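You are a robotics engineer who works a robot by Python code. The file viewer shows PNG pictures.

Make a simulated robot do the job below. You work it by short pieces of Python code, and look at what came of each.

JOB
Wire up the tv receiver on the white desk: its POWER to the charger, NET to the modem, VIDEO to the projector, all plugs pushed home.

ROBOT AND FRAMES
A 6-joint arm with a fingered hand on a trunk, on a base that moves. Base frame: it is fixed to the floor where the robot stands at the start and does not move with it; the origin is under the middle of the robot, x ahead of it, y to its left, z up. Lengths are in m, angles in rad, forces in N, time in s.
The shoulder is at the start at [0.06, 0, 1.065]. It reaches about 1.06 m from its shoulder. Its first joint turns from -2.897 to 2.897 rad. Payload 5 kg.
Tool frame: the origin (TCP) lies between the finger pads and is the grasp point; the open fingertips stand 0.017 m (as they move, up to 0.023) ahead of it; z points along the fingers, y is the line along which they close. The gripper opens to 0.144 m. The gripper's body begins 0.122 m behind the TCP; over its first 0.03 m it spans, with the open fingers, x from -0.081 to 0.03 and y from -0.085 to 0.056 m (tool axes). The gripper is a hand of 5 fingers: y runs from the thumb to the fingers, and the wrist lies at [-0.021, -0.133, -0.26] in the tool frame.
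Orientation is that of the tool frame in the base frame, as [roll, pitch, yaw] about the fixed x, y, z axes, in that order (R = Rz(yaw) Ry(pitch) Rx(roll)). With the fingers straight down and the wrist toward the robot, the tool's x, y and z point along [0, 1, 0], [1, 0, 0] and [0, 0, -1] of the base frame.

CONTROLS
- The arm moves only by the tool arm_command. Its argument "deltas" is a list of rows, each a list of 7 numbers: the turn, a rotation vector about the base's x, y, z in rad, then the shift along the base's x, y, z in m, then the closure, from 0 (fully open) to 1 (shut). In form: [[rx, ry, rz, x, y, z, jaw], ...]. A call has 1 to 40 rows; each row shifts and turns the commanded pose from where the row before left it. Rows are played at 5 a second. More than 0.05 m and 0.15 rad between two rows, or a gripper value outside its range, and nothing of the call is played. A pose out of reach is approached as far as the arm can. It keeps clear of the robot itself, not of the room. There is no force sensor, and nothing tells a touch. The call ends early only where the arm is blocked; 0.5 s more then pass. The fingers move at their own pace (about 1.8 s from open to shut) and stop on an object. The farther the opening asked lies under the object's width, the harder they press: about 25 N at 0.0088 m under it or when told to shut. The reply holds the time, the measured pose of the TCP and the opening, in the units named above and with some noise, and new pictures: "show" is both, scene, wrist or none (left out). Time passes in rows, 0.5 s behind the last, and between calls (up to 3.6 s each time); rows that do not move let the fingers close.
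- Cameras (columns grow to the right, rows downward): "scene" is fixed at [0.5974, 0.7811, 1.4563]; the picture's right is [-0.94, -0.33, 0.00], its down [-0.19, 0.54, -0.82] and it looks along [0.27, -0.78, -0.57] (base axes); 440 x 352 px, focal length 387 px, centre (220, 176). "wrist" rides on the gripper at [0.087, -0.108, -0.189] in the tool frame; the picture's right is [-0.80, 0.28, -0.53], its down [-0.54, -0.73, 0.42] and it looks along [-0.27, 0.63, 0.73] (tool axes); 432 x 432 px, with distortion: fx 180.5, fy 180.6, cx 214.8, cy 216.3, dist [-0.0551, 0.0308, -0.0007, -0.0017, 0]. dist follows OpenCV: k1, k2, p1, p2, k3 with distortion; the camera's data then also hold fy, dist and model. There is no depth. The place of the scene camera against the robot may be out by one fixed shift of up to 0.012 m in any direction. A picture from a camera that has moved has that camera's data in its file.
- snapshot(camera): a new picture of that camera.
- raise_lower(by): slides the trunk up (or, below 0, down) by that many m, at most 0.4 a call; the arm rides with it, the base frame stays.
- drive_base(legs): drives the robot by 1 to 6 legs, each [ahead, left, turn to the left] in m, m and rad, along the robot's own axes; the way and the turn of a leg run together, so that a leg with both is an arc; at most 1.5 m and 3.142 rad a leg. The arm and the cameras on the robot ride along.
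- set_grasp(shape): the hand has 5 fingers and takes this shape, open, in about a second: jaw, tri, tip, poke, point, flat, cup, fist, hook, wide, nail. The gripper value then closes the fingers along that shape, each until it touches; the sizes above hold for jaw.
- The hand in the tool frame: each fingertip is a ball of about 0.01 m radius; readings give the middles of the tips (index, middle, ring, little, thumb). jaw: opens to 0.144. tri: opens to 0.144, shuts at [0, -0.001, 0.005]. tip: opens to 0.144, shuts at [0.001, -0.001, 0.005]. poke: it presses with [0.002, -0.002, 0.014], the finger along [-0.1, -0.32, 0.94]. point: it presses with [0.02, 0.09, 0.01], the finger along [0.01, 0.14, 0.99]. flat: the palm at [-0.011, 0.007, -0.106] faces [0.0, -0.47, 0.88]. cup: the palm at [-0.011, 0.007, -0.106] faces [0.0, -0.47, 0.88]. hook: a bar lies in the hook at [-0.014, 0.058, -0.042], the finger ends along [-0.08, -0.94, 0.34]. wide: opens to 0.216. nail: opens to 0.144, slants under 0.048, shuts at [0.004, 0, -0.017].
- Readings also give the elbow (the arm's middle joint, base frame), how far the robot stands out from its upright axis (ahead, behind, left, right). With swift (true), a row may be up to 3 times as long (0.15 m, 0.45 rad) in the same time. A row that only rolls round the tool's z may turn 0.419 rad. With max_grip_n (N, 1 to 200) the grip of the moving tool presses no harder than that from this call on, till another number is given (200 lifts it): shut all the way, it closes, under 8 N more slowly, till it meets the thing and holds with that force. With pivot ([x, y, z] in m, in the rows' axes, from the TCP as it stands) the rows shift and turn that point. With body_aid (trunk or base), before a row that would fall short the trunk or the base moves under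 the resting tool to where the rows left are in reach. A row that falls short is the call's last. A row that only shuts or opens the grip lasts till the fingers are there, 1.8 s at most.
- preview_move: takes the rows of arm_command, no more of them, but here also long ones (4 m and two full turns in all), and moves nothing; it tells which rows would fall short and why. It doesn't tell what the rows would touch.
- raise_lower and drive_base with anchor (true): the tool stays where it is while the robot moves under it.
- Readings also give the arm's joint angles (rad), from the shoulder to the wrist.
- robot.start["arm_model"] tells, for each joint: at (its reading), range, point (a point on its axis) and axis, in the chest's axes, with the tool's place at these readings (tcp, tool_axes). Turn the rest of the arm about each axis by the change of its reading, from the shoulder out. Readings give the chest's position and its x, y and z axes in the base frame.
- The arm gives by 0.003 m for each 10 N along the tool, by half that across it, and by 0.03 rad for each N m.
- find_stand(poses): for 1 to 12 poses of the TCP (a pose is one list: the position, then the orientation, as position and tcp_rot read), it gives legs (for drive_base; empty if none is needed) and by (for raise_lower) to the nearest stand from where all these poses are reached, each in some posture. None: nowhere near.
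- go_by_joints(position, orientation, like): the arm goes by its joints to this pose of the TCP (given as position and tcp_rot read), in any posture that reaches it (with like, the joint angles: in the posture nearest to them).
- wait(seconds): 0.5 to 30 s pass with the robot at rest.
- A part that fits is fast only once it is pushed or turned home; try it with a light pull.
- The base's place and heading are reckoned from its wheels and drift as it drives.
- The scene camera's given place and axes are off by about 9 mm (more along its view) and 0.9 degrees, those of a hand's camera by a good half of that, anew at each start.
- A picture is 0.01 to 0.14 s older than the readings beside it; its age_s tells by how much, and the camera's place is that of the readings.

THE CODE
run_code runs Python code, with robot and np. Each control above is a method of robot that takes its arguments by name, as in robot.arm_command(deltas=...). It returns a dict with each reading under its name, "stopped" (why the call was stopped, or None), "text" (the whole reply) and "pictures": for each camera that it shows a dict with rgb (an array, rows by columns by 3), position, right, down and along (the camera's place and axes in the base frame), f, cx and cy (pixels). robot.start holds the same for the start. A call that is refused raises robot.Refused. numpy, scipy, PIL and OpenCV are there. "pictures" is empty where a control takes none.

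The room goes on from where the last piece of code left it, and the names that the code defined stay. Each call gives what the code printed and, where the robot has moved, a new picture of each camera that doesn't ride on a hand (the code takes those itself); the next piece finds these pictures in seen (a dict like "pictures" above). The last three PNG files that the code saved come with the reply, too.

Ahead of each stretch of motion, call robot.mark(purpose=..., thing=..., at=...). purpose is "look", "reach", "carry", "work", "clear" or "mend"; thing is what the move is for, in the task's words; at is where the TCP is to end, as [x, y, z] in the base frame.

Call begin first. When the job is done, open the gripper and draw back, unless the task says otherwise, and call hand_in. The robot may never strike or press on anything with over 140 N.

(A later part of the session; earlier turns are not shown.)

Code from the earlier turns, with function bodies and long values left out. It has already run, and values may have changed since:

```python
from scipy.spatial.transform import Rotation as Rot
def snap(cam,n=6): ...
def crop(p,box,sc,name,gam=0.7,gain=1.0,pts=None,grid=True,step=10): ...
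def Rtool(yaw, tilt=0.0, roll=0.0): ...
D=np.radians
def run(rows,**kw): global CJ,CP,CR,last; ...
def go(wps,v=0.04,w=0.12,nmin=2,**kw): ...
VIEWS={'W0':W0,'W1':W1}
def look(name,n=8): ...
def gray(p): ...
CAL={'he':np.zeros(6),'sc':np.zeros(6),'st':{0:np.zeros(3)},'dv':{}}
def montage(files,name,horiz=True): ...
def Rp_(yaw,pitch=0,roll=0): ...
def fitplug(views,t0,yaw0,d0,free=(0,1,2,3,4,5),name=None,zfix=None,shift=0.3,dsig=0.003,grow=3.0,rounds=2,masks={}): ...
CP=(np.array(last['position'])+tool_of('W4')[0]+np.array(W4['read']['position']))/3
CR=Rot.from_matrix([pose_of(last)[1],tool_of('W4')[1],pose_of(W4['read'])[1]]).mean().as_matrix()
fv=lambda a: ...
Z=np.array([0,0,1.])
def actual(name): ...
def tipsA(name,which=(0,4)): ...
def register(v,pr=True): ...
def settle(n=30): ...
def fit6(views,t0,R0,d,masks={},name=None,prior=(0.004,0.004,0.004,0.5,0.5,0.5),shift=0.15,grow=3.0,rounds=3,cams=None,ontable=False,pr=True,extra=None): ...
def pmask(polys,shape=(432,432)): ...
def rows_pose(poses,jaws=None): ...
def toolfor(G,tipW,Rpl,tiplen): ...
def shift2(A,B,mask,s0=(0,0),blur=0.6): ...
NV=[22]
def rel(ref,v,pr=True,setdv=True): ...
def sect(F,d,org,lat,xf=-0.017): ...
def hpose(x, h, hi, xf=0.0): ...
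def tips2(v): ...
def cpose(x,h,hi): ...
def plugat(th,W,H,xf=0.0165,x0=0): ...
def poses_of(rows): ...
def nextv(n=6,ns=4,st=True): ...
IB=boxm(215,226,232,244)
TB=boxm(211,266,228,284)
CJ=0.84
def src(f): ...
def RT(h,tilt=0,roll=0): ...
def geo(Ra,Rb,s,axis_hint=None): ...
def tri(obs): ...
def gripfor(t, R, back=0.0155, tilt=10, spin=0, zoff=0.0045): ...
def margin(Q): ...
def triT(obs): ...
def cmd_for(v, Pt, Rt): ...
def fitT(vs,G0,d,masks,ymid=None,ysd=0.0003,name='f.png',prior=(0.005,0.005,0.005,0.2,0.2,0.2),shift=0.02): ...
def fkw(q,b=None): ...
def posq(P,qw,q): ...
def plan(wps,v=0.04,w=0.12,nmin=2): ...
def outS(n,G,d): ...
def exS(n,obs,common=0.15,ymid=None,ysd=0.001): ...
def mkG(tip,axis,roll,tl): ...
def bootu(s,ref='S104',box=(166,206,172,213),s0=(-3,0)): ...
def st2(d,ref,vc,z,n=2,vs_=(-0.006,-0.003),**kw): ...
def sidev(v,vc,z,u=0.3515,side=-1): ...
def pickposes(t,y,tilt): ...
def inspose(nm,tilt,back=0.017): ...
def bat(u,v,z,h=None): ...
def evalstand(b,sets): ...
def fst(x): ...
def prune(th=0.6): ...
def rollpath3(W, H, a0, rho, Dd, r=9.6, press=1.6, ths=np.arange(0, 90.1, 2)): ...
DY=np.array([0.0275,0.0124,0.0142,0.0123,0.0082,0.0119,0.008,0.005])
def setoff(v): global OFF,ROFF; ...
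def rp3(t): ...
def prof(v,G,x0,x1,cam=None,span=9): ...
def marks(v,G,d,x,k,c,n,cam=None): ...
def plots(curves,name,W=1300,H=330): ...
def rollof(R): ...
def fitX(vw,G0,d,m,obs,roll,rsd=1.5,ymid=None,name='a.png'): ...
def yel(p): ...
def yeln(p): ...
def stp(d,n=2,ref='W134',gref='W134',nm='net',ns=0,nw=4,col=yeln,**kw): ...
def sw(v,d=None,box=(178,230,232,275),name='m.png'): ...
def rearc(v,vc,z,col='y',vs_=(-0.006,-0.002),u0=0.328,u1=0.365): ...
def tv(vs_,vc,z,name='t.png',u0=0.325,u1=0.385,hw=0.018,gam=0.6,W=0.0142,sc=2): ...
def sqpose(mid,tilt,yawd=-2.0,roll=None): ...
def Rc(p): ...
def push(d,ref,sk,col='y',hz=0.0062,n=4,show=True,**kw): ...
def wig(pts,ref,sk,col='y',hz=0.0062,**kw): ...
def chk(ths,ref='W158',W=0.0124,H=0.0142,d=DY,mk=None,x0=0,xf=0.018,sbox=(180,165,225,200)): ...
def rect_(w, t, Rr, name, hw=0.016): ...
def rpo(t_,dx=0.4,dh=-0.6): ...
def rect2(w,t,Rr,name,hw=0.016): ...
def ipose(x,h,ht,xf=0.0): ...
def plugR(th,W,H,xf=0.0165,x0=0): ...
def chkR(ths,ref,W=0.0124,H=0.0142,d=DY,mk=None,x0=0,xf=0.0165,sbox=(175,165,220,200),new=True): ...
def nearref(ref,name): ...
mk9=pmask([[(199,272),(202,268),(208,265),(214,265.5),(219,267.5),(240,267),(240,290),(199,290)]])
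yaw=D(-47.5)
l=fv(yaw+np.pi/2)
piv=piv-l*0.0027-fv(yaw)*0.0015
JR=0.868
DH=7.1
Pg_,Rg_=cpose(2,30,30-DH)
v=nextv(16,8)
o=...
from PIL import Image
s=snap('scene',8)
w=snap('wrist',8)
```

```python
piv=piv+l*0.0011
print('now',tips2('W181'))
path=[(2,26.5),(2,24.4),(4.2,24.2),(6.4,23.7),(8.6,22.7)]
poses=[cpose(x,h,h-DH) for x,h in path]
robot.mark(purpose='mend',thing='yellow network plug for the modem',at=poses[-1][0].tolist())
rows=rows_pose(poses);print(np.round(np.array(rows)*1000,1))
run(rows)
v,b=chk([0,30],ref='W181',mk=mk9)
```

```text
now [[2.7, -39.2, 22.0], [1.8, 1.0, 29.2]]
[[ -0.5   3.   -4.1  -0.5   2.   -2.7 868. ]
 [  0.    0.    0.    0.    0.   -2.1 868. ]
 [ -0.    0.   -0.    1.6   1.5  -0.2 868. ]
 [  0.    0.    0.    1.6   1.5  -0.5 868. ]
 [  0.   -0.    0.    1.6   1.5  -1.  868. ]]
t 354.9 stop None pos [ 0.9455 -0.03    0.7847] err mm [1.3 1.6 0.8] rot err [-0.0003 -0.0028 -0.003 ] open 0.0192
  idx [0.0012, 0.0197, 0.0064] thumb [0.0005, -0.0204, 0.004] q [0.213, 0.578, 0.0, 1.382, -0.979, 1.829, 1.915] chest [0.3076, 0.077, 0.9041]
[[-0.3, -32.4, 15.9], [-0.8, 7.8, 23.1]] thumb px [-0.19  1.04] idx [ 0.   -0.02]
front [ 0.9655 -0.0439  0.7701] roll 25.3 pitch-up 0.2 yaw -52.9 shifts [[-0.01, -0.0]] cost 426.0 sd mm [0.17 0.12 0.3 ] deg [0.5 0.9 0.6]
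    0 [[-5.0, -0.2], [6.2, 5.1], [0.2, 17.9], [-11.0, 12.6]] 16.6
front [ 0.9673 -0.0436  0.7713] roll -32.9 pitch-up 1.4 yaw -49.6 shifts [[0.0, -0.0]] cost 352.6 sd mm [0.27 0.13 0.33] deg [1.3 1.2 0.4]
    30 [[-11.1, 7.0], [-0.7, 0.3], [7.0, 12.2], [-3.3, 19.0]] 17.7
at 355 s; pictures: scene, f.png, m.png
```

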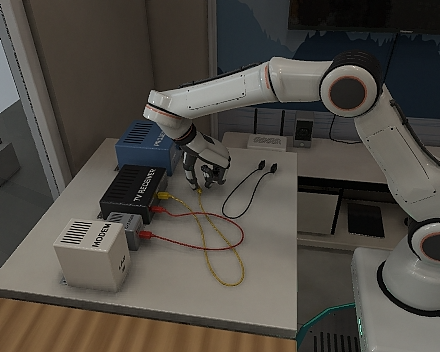

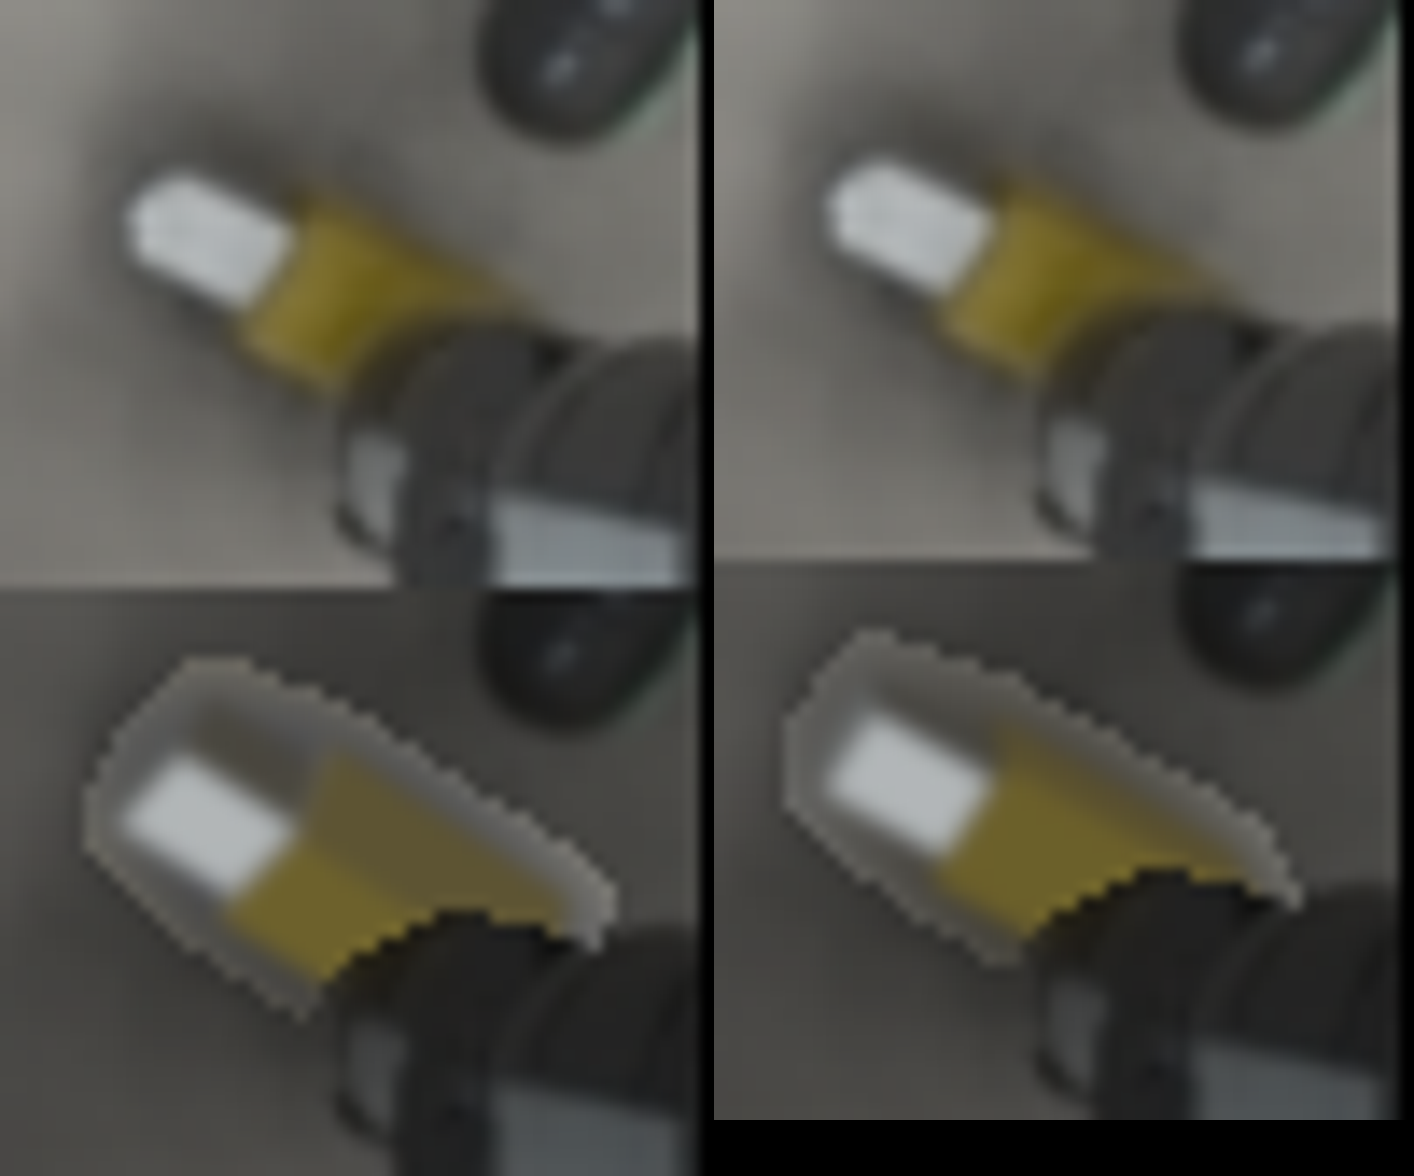

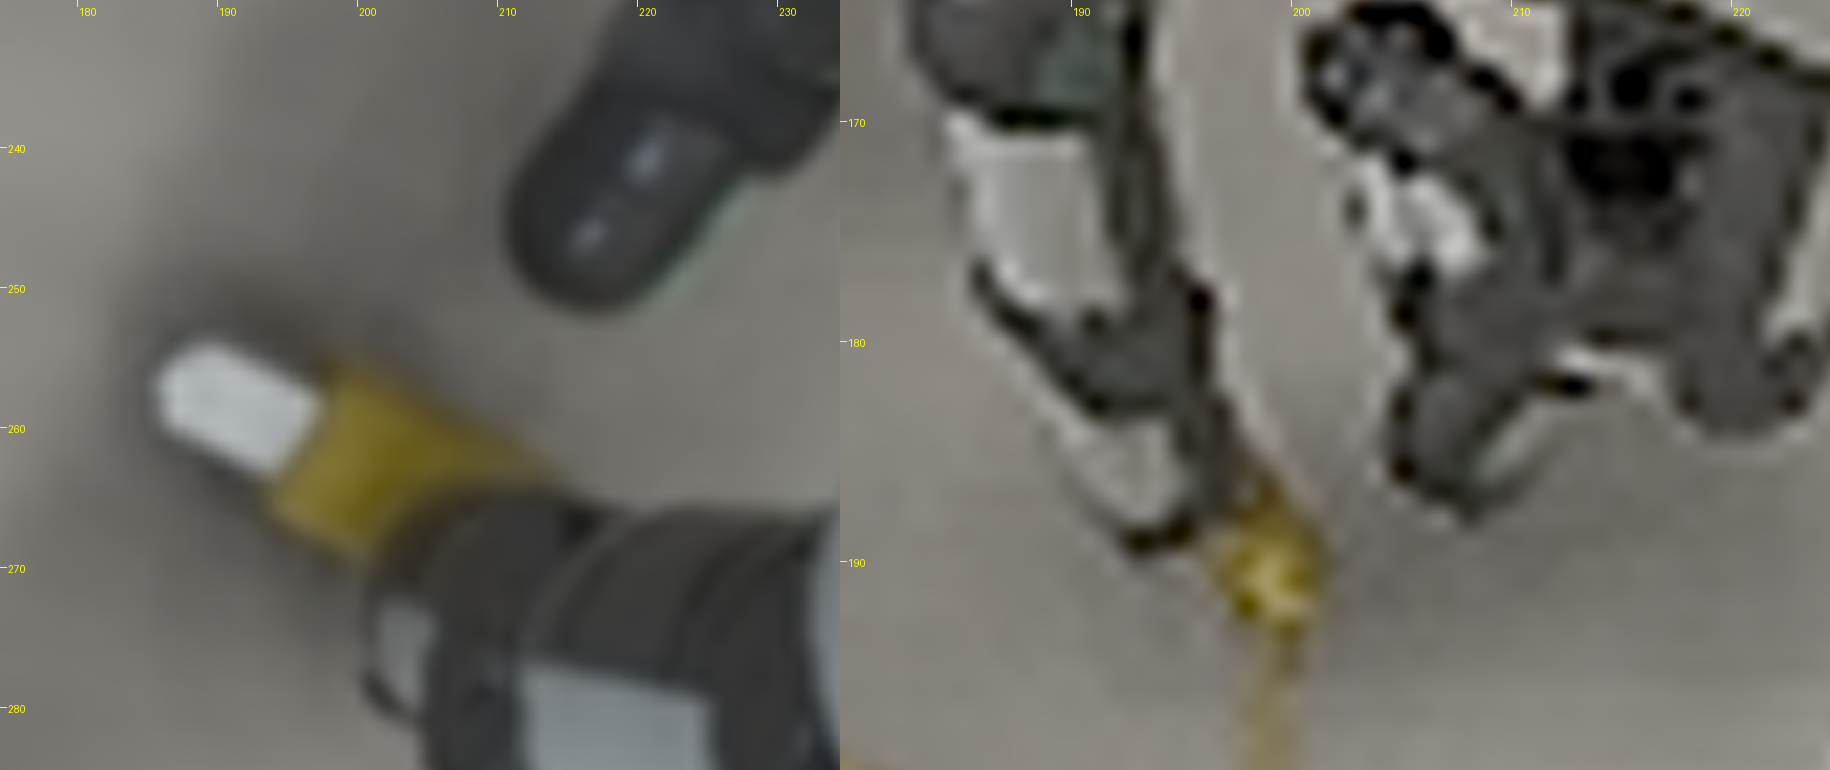

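```python
path=[(10.6,21.9),(12.6,20.9),(14.4,20.0)]
poses=[cpose(x,h,h-DH) for x,h in path]
run(rows_pose(poses))
v,b=chk([30,55],ref='W181',mk=mk9)
```

```text
t 356.0 stop None pos [ 0.9495 -0.025   0.7815] err mm [1.  2.7 0.3] rot err [-0.0003 -0.0028 -0.003 ] open 0.0216
  idx [0.0012, 0.0197, 0.0064] thumb [0.0012, -0.0211, 0.004] q [0.206, 0.592, 0.0, 1.37, -0.979, 1.833, 1.92] chest [0.3077, 0.077, 0.9041]
[[-0.2, -25.3, 13.0], [-0.8, 14.9, 20.2]] thumb px [-0.65  1.69] idx [0.01 0.  ]
front [ 0.9722 -0.0415  0.7706] roll -45.8 pitch-up -0.6 yaw -46.5 shifts [[0.0, 0.0]] cost 279.9 sd mm [0.19 0.14 0.36] deg [1.6 1.2 0.7]
    30 [[-7.3, 9.1], [1.4, 0.2], [11.6, 10.1], [2.9, 19.0]] 19.4
front [ 0.9716 -0.0415  0.7706] roll -52.9 pitch-up 0.4 yaw -49.4 shifts [[0.0, 0.0]] cost 275.3 sd mm [0.28 0.27 0.35] deg [1.8 1.2 1. ]
    55 [[-6.8, 9.9], [0.6, 0.1], [12.0, 8.6], [4.5, 18.5]] 19.0
at 356 s; pictures: scene, f.png, m.png
```

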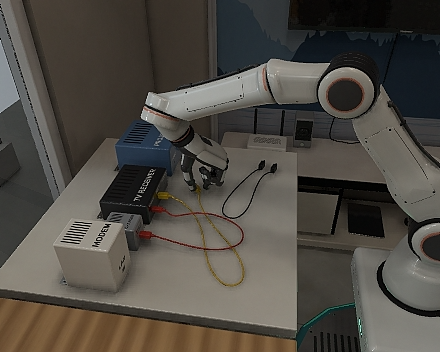

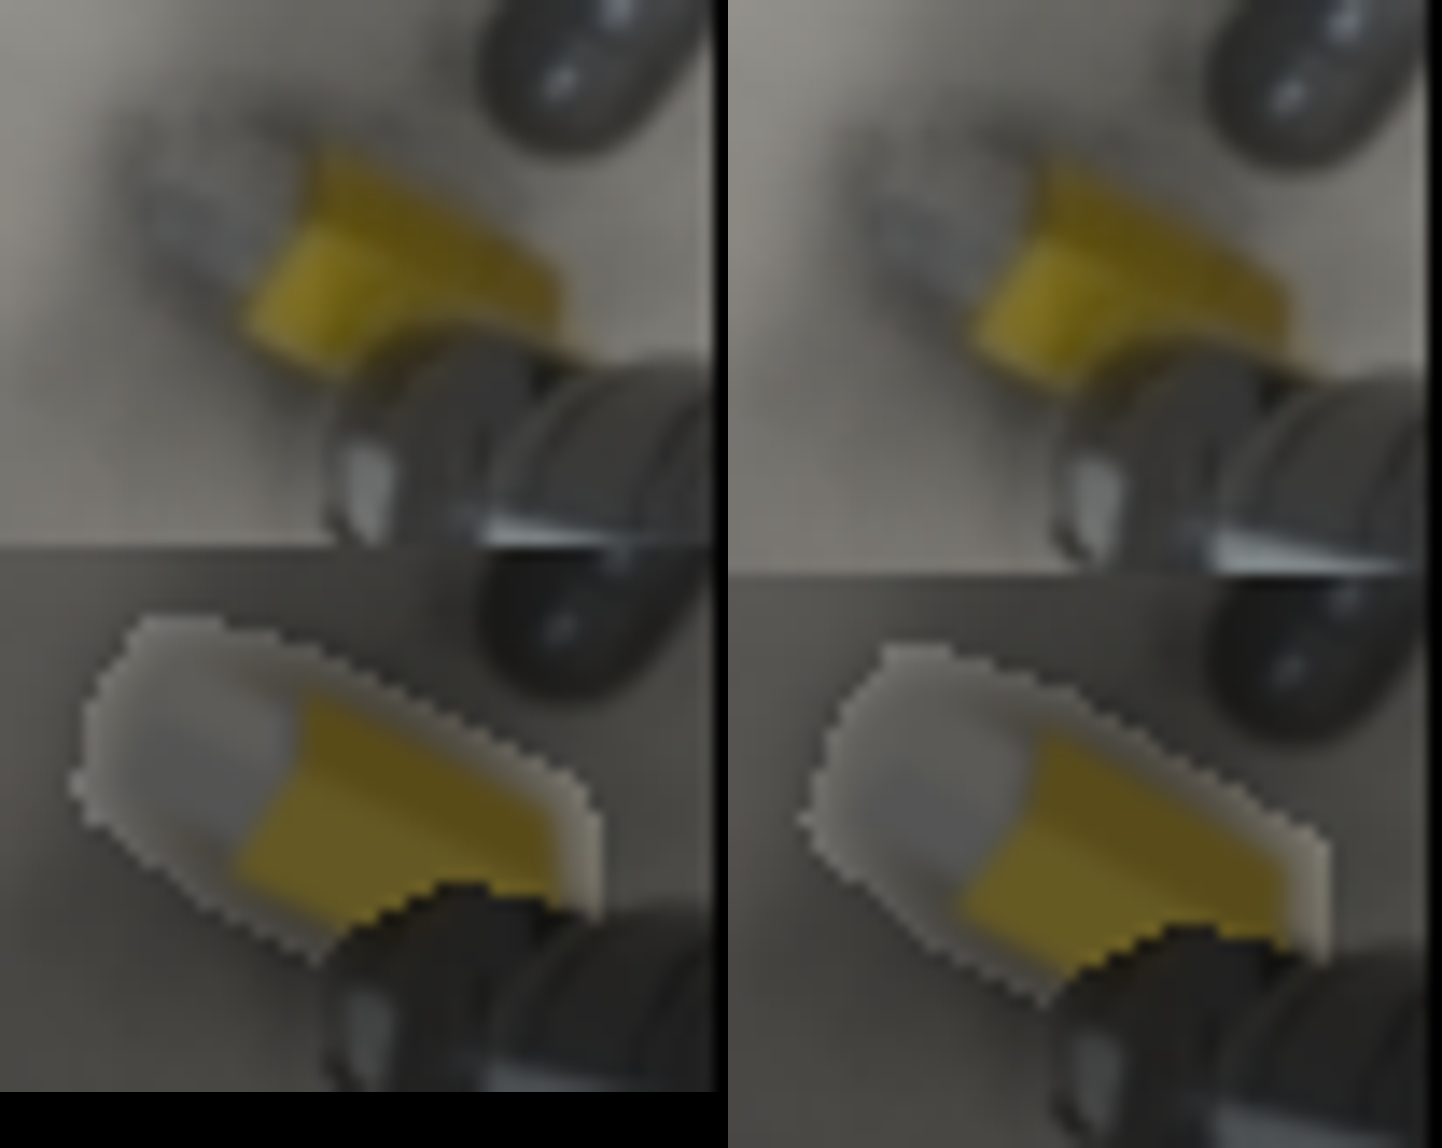

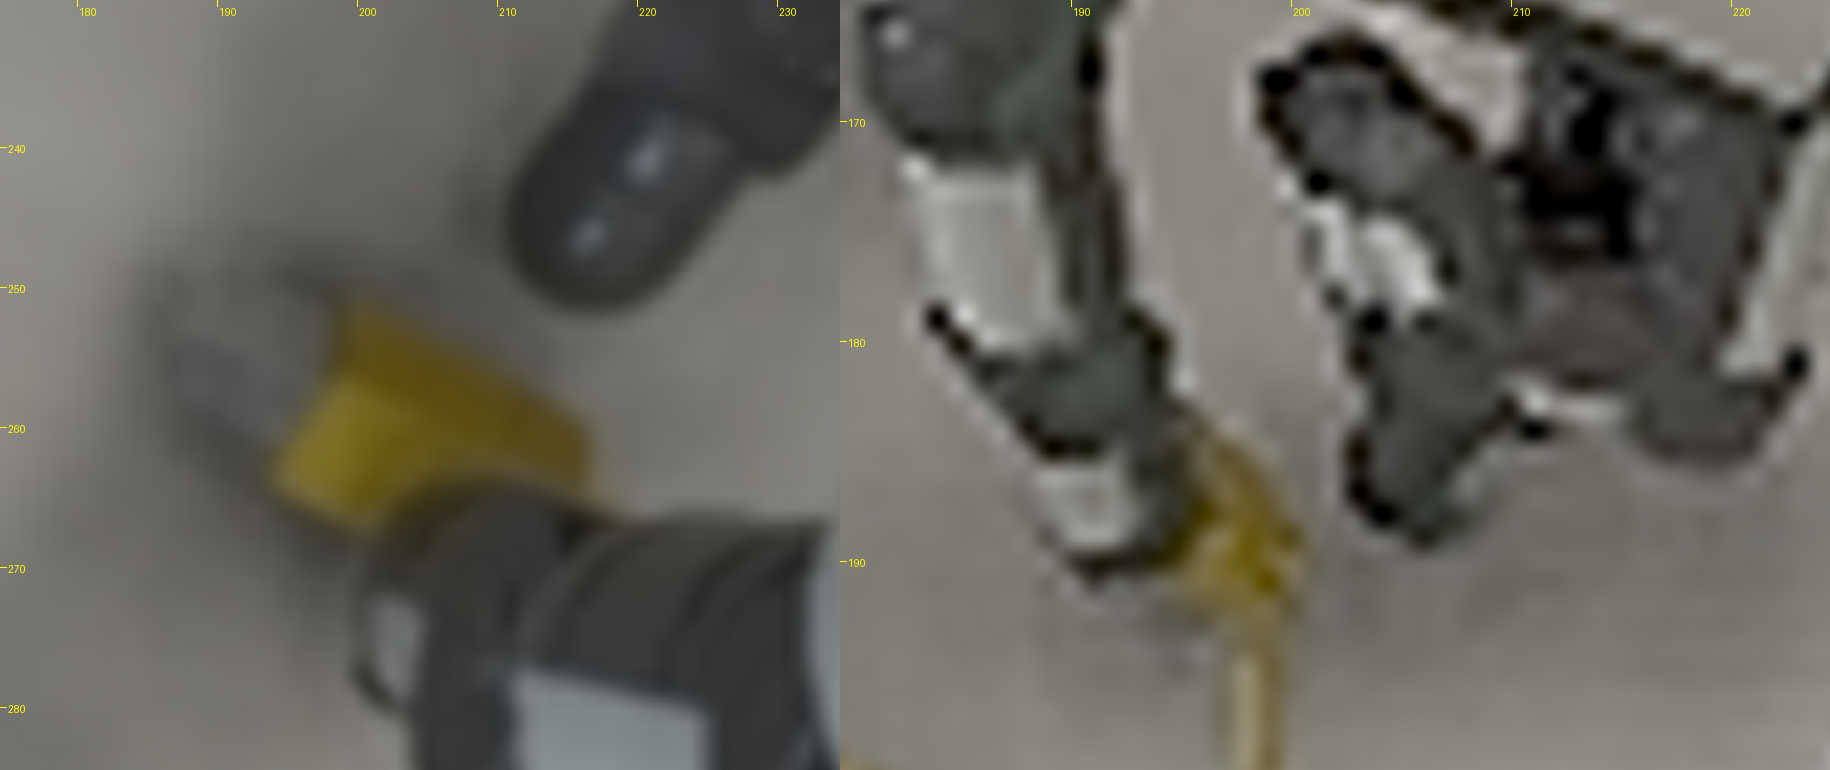

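```python
d=l*0.0012
run([[0,0,0,*(d/2),CJ],[0,0,0,*(d/2),0.893]],max_grip_n=4)
v,b=chk([55],ref='W181',mk=mk9)
```

```text
t 357.3 stop None pos [ 0.9505 -0.0258  0.7818] err mm [1.1 1.1 0.6] rot err [-0.0003 -0.0028 -0.003 ] open 0.0182
  idx [0.0021, 0.0142, 0.0045] thumb [-0.0003, -0.0173, 0.0028] q [0.204, 0.593, 0.0, 1.363, -0.979, 1.836, 1.916] chest [0.3076, 0.077, 0.9041]
[[0.4, -23.6, 14.9], [-0.2, 16.6, 22.1]] thumb px [ 0.03 -0.72] idx [-1.26  1.79]
front [ 0.9723 -0.0424  0.7747] roll -36.6 pitch-up 9.2 yaw -43.6 shifts [[-0.0, 0.0]] cost 609.8 sd mm [0.15 0.18 0.25] deg [1.2 0.6 0.6]
    55 [[-8.5, 8.7], [1.5, 1.4], [9.9, 12.6], [-0.2, 19.9]] 20.2
at 357 s; pictures: scene, f.png, m.png
```

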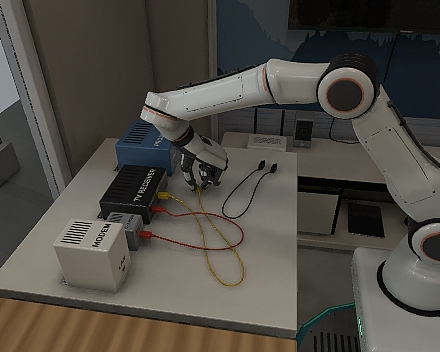

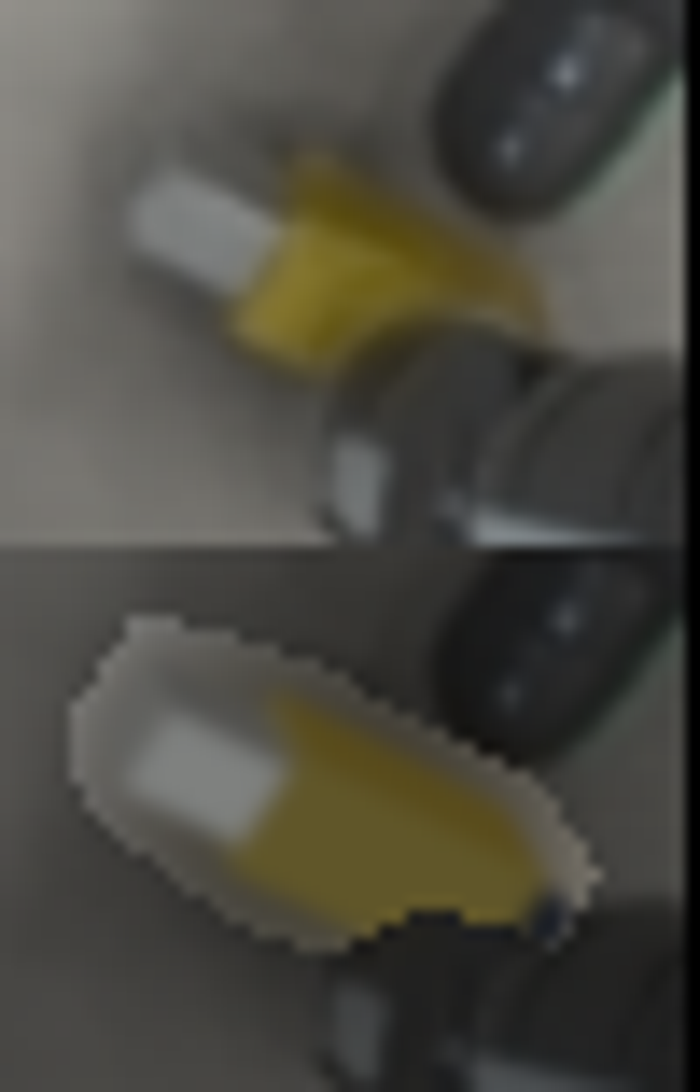

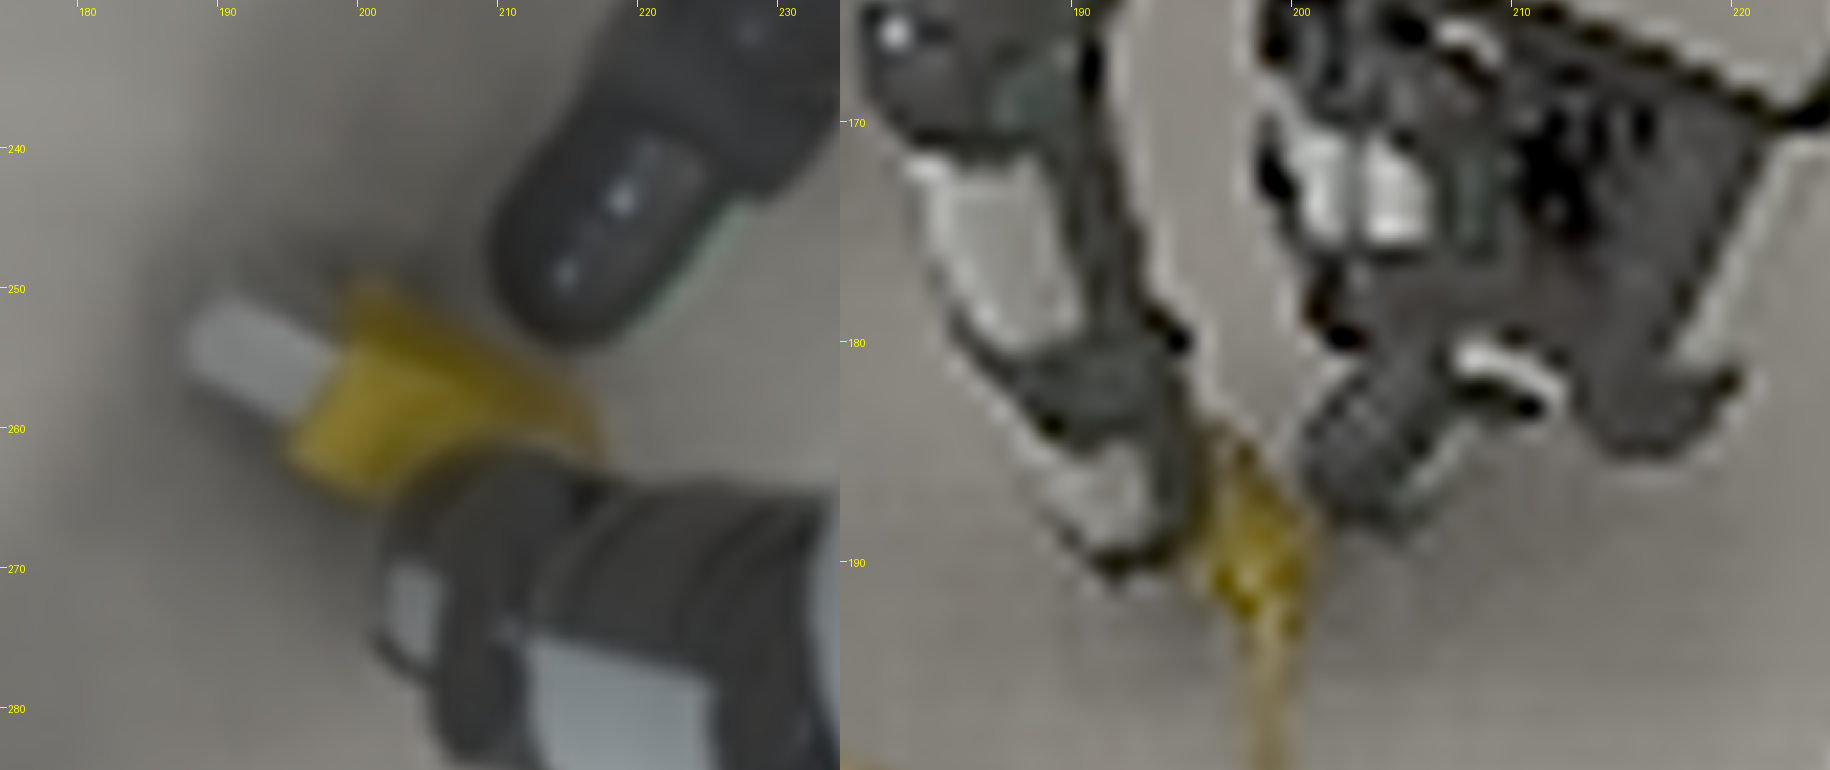

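```python
for v_ in ['W182','W183','W184']:
    r_=VIEWS[v_]['read'];print(v_,np.round(r_['position'],4),np.round(r_['fingertips'][0],4),np.round(r_['fingertips'][4],4),r_.get('opening'),tips2(v_))
    try:
        rel('W181',v_,setdv=False)
    except Exception as e: print(e)
print(src(pmask) if 'pmask' in globals() else None)
print(src(fit6))
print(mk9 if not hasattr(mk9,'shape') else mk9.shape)
```

```text
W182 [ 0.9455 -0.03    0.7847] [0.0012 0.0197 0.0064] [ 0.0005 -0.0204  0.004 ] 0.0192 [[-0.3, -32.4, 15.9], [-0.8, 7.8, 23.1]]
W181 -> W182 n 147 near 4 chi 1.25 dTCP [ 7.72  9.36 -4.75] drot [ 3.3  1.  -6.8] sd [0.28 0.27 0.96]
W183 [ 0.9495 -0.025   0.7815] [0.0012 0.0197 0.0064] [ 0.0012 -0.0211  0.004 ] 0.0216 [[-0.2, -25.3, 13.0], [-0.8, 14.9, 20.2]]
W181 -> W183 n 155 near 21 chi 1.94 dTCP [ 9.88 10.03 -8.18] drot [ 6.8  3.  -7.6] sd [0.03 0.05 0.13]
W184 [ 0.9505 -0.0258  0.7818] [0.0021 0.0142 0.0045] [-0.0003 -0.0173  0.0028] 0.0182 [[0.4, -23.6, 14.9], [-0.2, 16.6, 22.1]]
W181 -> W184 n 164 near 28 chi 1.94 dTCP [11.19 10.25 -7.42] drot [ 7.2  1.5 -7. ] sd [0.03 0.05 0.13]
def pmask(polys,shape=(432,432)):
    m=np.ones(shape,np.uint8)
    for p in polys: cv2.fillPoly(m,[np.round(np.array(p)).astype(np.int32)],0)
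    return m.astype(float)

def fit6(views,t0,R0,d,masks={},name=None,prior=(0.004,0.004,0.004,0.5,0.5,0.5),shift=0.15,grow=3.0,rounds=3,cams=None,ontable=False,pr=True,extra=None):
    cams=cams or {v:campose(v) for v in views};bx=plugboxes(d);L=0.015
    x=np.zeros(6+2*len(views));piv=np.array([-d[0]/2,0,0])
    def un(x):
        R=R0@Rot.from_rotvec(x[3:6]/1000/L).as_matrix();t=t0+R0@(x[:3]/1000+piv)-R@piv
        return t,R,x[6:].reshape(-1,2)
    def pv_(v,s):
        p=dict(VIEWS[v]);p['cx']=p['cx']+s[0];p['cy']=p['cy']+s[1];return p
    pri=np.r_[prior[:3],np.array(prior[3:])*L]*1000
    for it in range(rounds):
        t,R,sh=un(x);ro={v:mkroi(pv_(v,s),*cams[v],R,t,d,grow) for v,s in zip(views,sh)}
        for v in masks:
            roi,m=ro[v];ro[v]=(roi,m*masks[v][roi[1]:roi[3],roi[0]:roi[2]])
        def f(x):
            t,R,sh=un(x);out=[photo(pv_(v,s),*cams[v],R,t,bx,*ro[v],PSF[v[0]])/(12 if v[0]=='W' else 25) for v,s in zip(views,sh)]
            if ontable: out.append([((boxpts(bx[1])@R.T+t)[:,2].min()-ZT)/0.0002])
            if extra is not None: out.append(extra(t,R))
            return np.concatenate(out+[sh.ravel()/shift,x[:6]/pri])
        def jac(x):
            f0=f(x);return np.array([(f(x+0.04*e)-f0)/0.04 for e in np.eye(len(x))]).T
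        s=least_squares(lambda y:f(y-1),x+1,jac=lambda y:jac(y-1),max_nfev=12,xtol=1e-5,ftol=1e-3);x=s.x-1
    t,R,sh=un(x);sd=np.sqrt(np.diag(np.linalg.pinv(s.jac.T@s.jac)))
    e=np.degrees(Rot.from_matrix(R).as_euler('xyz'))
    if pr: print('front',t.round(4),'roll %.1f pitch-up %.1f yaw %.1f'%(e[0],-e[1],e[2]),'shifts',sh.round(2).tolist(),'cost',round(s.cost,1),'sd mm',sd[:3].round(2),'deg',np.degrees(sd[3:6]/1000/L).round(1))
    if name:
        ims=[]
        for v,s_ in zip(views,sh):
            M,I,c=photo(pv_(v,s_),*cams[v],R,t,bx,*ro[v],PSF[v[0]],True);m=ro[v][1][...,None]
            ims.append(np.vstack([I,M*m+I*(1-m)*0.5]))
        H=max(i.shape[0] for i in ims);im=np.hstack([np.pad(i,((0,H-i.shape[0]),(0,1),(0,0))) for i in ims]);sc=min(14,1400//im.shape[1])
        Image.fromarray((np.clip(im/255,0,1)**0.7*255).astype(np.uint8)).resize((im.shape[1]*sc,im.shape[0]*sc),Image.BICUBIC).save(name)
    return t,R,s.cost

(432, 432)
at 357 s; pictures: none, as the robot has not moved
```

```python
mkA=pmask([[(200.5,272),(201,266),(204,262.5),(208,260.6),(213,260.6),(218,262.5),(240,262),(240,295),(200,295)],[(208.5,249),(209.5,253),(212,255.3),(216,255.3),(221,252),(235,240),(225,228),(212,238)]])
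def chk2(ths,ref,mk,x0=0,xf=0.018,new=True,W=0.0124,H=0.0142,d=DY,sbox=(180,165,225,200),v=None,pic=True):
    if v is None: v=nextv(12,8) if new else 'W%d'%NV[0]
    CAL['dv'][v]=CAL['dv'][ref].copy();rel(ref,v)
    print(v,'tips',((tipsA(v)-piv)@np.c_[fv(yaw),l,Z]*1000).round(1).tolist(),'nominal',tips2(v),'thumb px',shift2(gray(VIEWS[ref]),gray(VIEWS[v]),TB)[0],'idx',shift2(gray(VIEWS[ref]),gray(VIEWS[v]),IB)[0]);fs=[];best=None
    for th0 in ths:
        t0_,R0_=plugat(th0,W,H,xf=xf,x0=x0)
        o=fit6([v],t0_,R0_,d,masks={v:mk},name='f%d.png'%th0,ontable=True,shift=0.02,prior=(0.005,0.005,0.005,0.3,0.01,0.1));fs.append('f%d.png'%th0)
        print('   ',th0,sect(o,d,piv,l,xf=-xf).tolist(),((o[0]-piv)@fv(yaw)*1000).round(1))
        if best is None or o[2]<best[2]: best=o
    if pic:
        montage(fs,'f.png')
        crop(VIEWS[v],(175,230,235,285),14,'a.png');crop(VIEWS['S'+v[1:]],sbox,22,'b.png',gam=0.6);montage(['a.png','b.png'],'m.png')
    return v,best
chk2([50],'W181',mk9,v='W183',pic=False)
v,b=chk2([35,50],'W181',mkA,v='W184')
```

```text
W181 -> W183 n 155 near 21 chi 1.94 dTCP [ 9.88 10.03 -8.18] drot [ 6.8  3.  -7.6] sd [0.03 0.05 0.13]
W183 tips [[-0.4, -25.6, 13.4], [-0.4, 14.5, 21.5]] nominal [[-0.8, -25.5, 13.8], [-1.4, 14.7, 21.1]] thumb px [-0.65  1.69] idx [0.01 0.  ]
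front [ 0.9709 -0.0412  0.771 ] roll -53.0 pitch-up 1.3 yaw -48.9 shifts [[0.0, -0.0]] cost 275.6 sd mm [0.23 0.17 0.28] deg [1.8 0.5 0.8]
    50 [[-7.3, 10.1], [0.1, 0.2], [11.5, 8.8], [4.0, 18.7]] 18.3
W181 -> W184 n 164 near 28 chi 1.94 dTCP [11.19 10.25 -7.42] drot [ 7.2  1.5 -7. ] sd [0.03 0.05 0.13]
W184 tips [[0.9, -19.2, 16.9], [-1.5, 11.8, 22.8]] nominal [[-0.3, -24.3, 14.5], [-0.9, 15.9, 21.9]] thumb px [ 0.03 -0.72] idx [-1.26  1.79]
front [ 0.9694 -0.0417  0.7713] roll -39.1 pitch-up 1.4 yaw -49.1 shifts [[-0.0, -0.0]] cost 102.1 sd mm [0.18 0.15 0.28] deg [1.2 0.6 0.5]
    35 [[-8.6, 8.1], [1.0, 0.2], [10.0, 11.2], [0.4, 19.1]] 17.6
front [ 0.9694 -0.0417  0.7714] roll -39.4 pitch-up 1.7 yaw -49.0 shifts [[-0.0, -0.0]] cost 102.7 sd mm [0.19 0.16 0.28] deg [1.2 0.5 0.6]
    50 [[-8.6, 8.1], [1.0, 0.3], [10.0, 11.2], [0.4, 19.1]] 17.7
at 357 s; pictures: f.png, m.png
```

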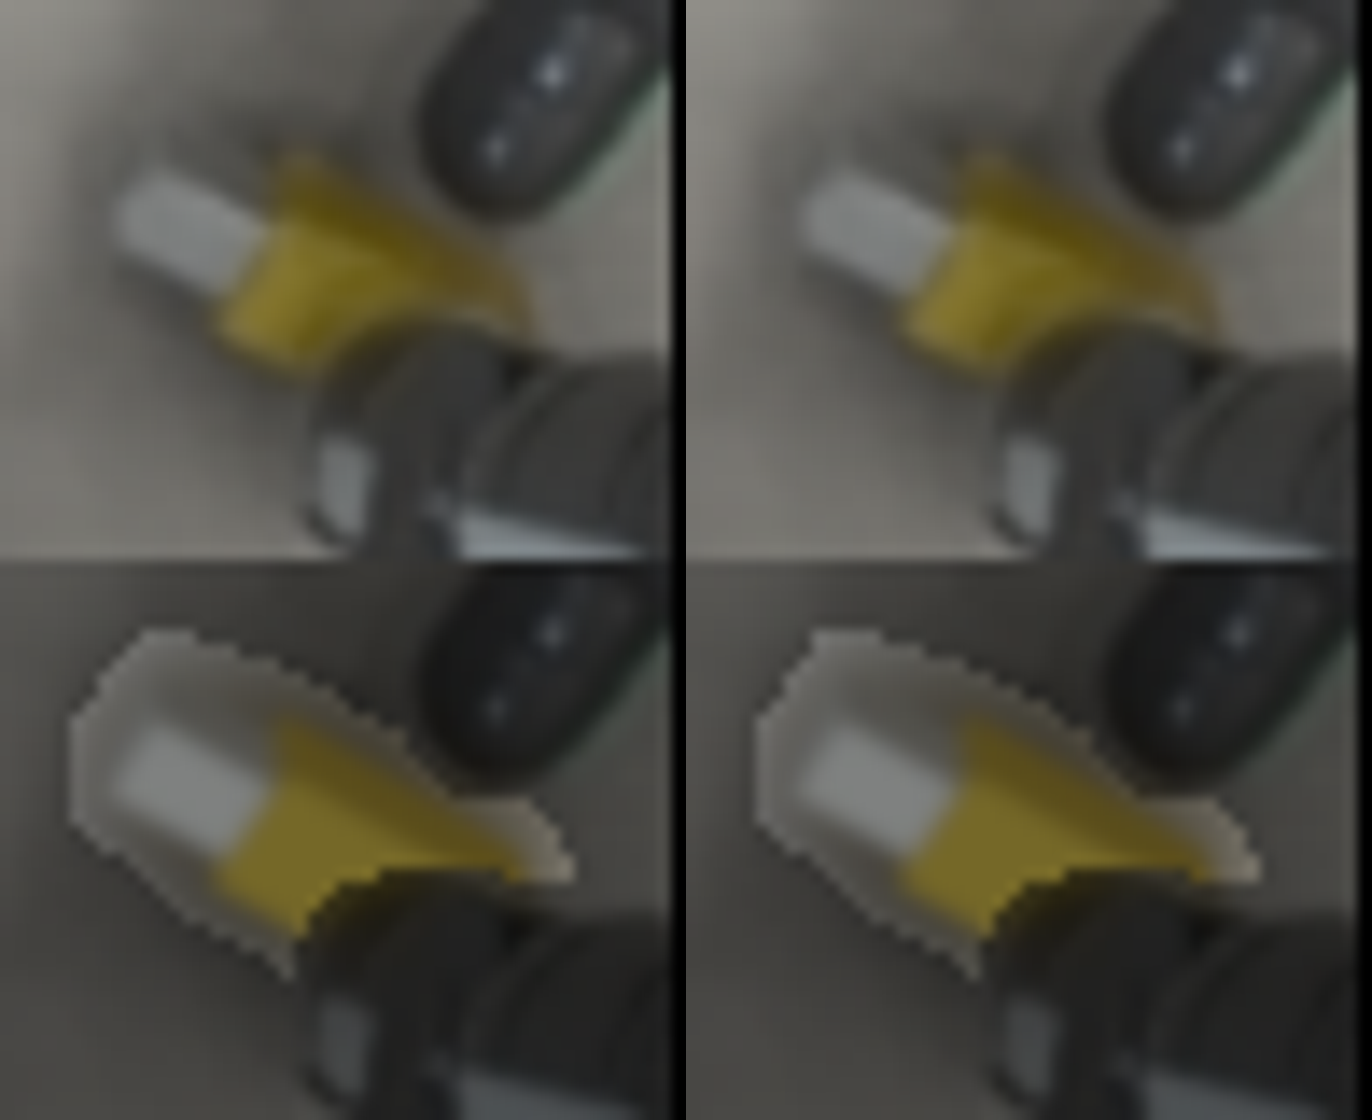

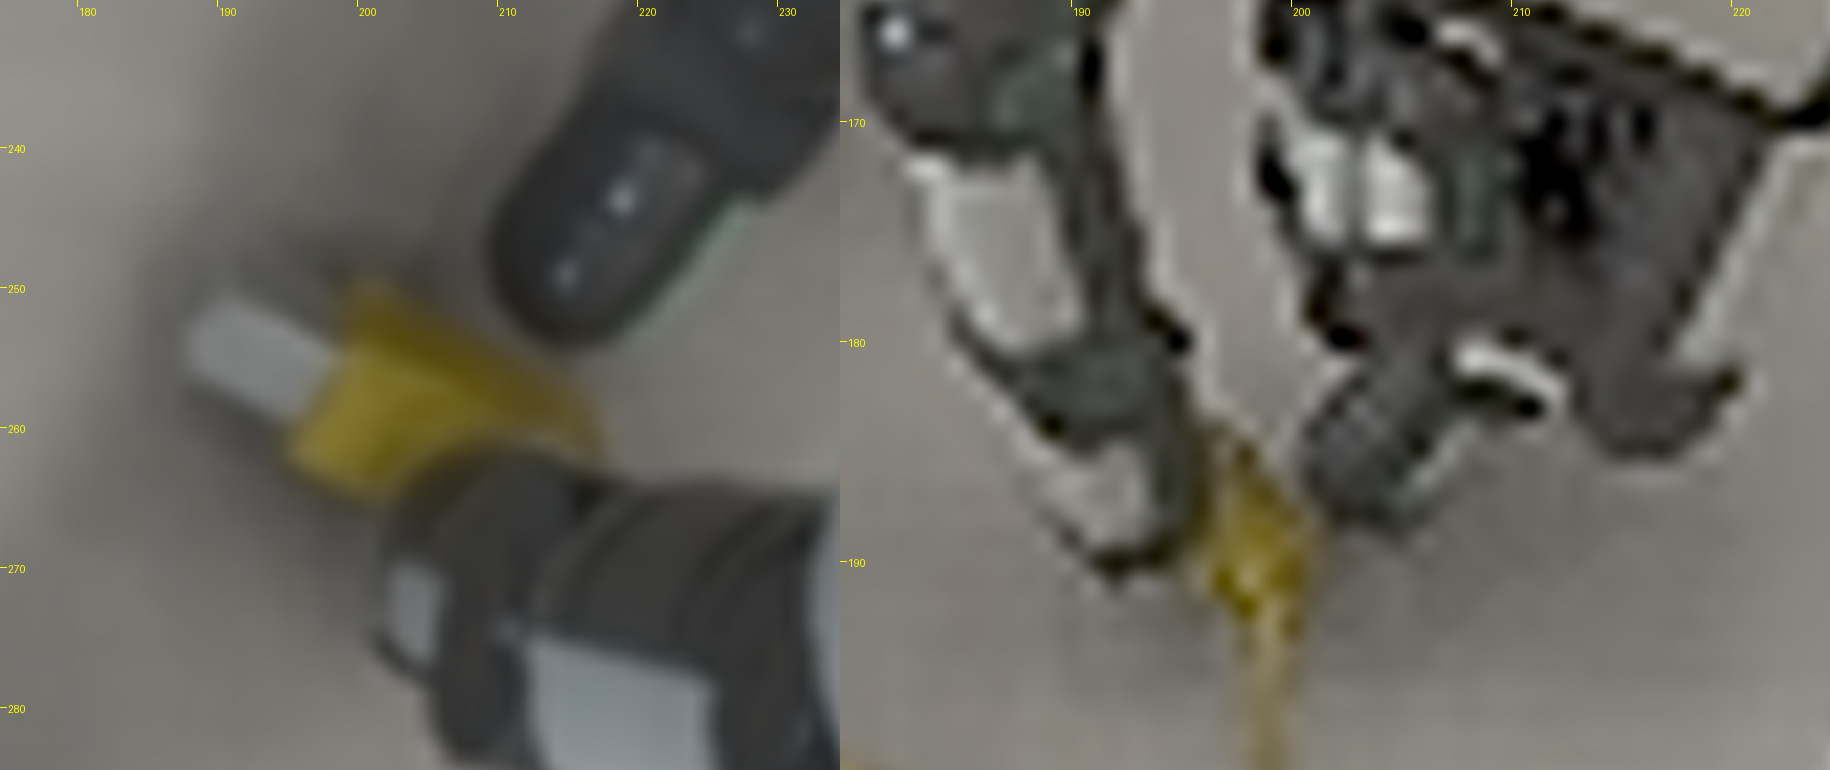

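```python
TTn=np.array([-0.0003,-0.0173,0.0028])
def relpose(dx,dh,droll,base_=None,about=None,df=0):
    P0,R0=base_ if base_ is not None else (CP,CR);a=TTn if about is None else about
    R=Rot.from_rotvec(fv(yaw)*D(droll)).as_matrix()@R0
    return P0+R0@a+l*dx/1000+Z*dh/1000+fv(yaw)*df/1000-R@a,R
B0=(CP.copy(),CR.copy())
poses=[relpose(*a,base_=B0) for a in [(1.5,-0.1,2.5),(3.0,-0.5,5.0),(4.5,-1.1,5.5)]]
run(rows_pose(poses))
v,b=chk2([55],'W181',mkA)
```

```text
t 358.2 stop None pos [ 0.9531 -0.0216  0.7795] err mm [0.4 2.2 1. ] rot err [-0.0018  0.0004 -0.005 ] open 0.0175
  idx [0.0022, 0.0148, 0.0056] thumb [0.0005, -0.0178, 0.0041] q [0.23, 0.545, 0.0, 1.426, -0.871, 1.712, 1.958] chest [0.3074, 0.0769, 0.9041]
W181 -> W185 n 136 near 26 chi 1.37 dTCP [ 14.34  11.48 -10.41] drot [ 50.7 -78.4  -9.9] sd [0.04 0.05 0.13]
W185 tips [[1.7, -15.5, 11.5], [0.1, 15.9, 20.4]] nominal [[0.3, -20.1, 9.9], [-0.2, 19.3, 20.8]] thumb px [ 0.15 -0.62] idx [-1.34  1.67]
front [ 0.9716 -0.0401  0.7717] roll -54.8 pitch-up 2.8 yaw -49.6 shifts [[0.0, 0.0]] cost 80.0 sd mm [0.22 0.2  0.3 ] deg [1.5 0.5 0.9]
    55 [[-5.8, 10.6], [1.3, 0.4], [12.9, 8.6], [5.8, 18.7]] 18.0
at 358 s; pictures: scene, f.png, m.png
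```

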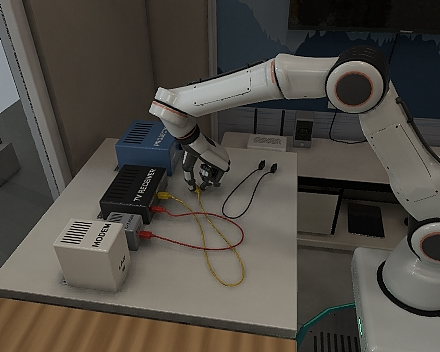

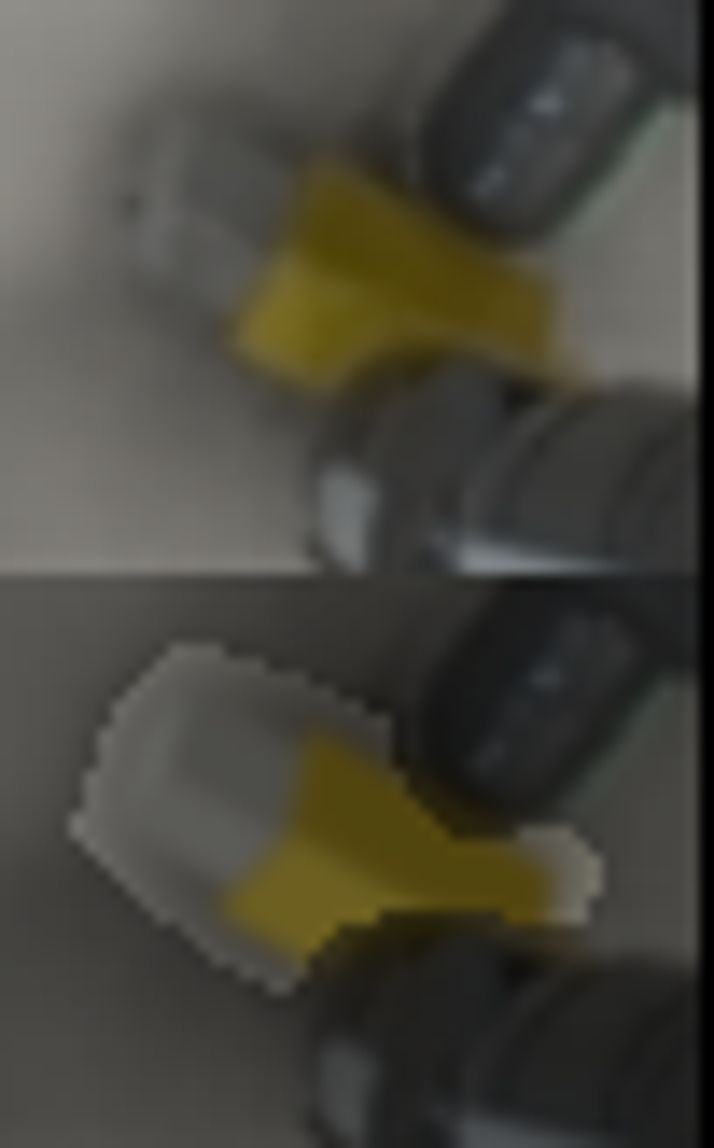

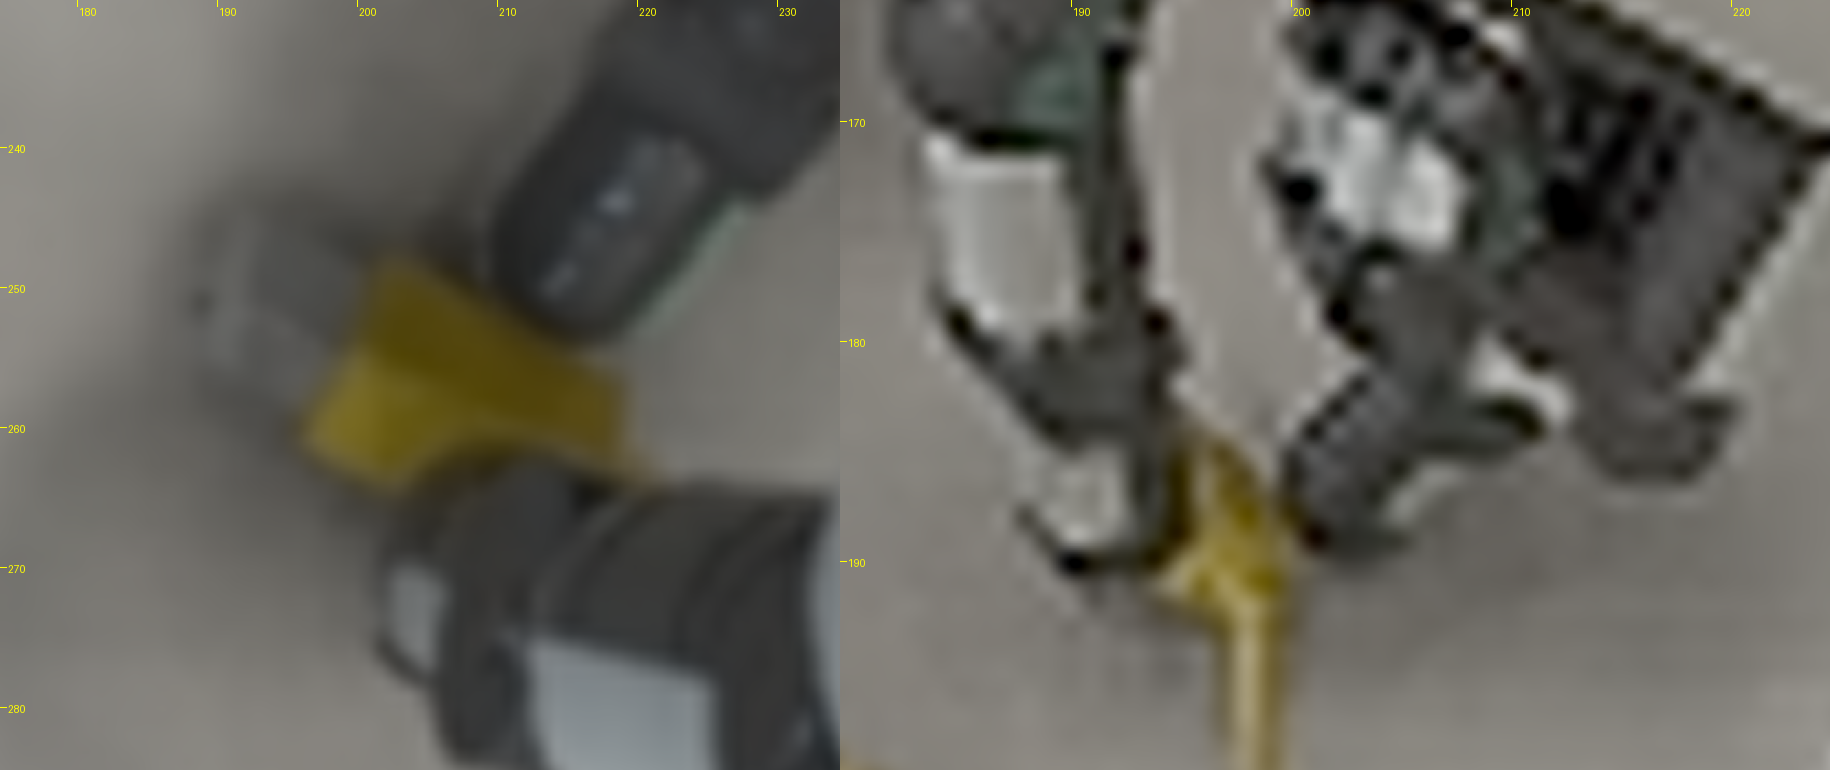

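```python
B0=(CP.copy(),CR.copy())
poses=[relpose(*a,base_=B0) for a in [(1.5,-1.3,-2.4),(3.0,-2.8,-5.2),(4.0,-4.2,-7.6)]]
run(rows_pose(poses))
v,b=chk2([60,75],'W181',mkA,x0=0.001)
```

```text
t 359.3 stop None pos [ 0.9566 -0.0206  0.7779] err mm [0.9 0.5 1.3] rot err [-0.0024 -0.0004 -0.0045] open 0.0182
  idx [0.0022, 0.0148, 0.0056] thumb [0.0, -0.0182, 0.0029] q [0.185, 0.642, 0.0, 1.307, -1.026, 1.899, 1.901] chest [0.3076, 0.077, 0.9042]
W181 -> W186 n 140 near 21 chi 2.30 dTCP [ 18.01  14.09 -11.88] drot [-7.9 36.3 -8.4] sd [0.03 0.05 0.15]
W186 tips [[1.4, -12.0, 11.8], [-0.9, 20.5, 17.7]] nominal [[-0.0, -16.8, 10.8], [-0.5, 23.7, 16.6]] thumb px [ 0.04 -0.28] idx [-1.12  1.83]
front [ 0.9732 -0.0381  0.7711] roll -68.9 pitch-up 3.4 yaw -49.0 shifts [[-0.0, 0.0]] cost 67.2 sd mm [0.24 0.22 0.38] deg [3.  0.5 1. ]
    60 [[-2.9, 12.1], [1.5, 0.5], [14.8, 5.6], [10.3, 17.2]] 17.6
front [ 0.9734 -0.0381  0.7715] roll -69.3 pitch-up 4.2 yaw -48.8 shifts [[0.0, 0.0]] cost 66.8 sd mm [0.26 0.29 0.33] deg [3.  0.5 1.2]
    75 [[-2.9, 12.2], [1.5, 0.7], [14.8, 5.7], [10.4, 17.2]] 17.7
at 359 s; pictures: scene, f.png, m.png
```

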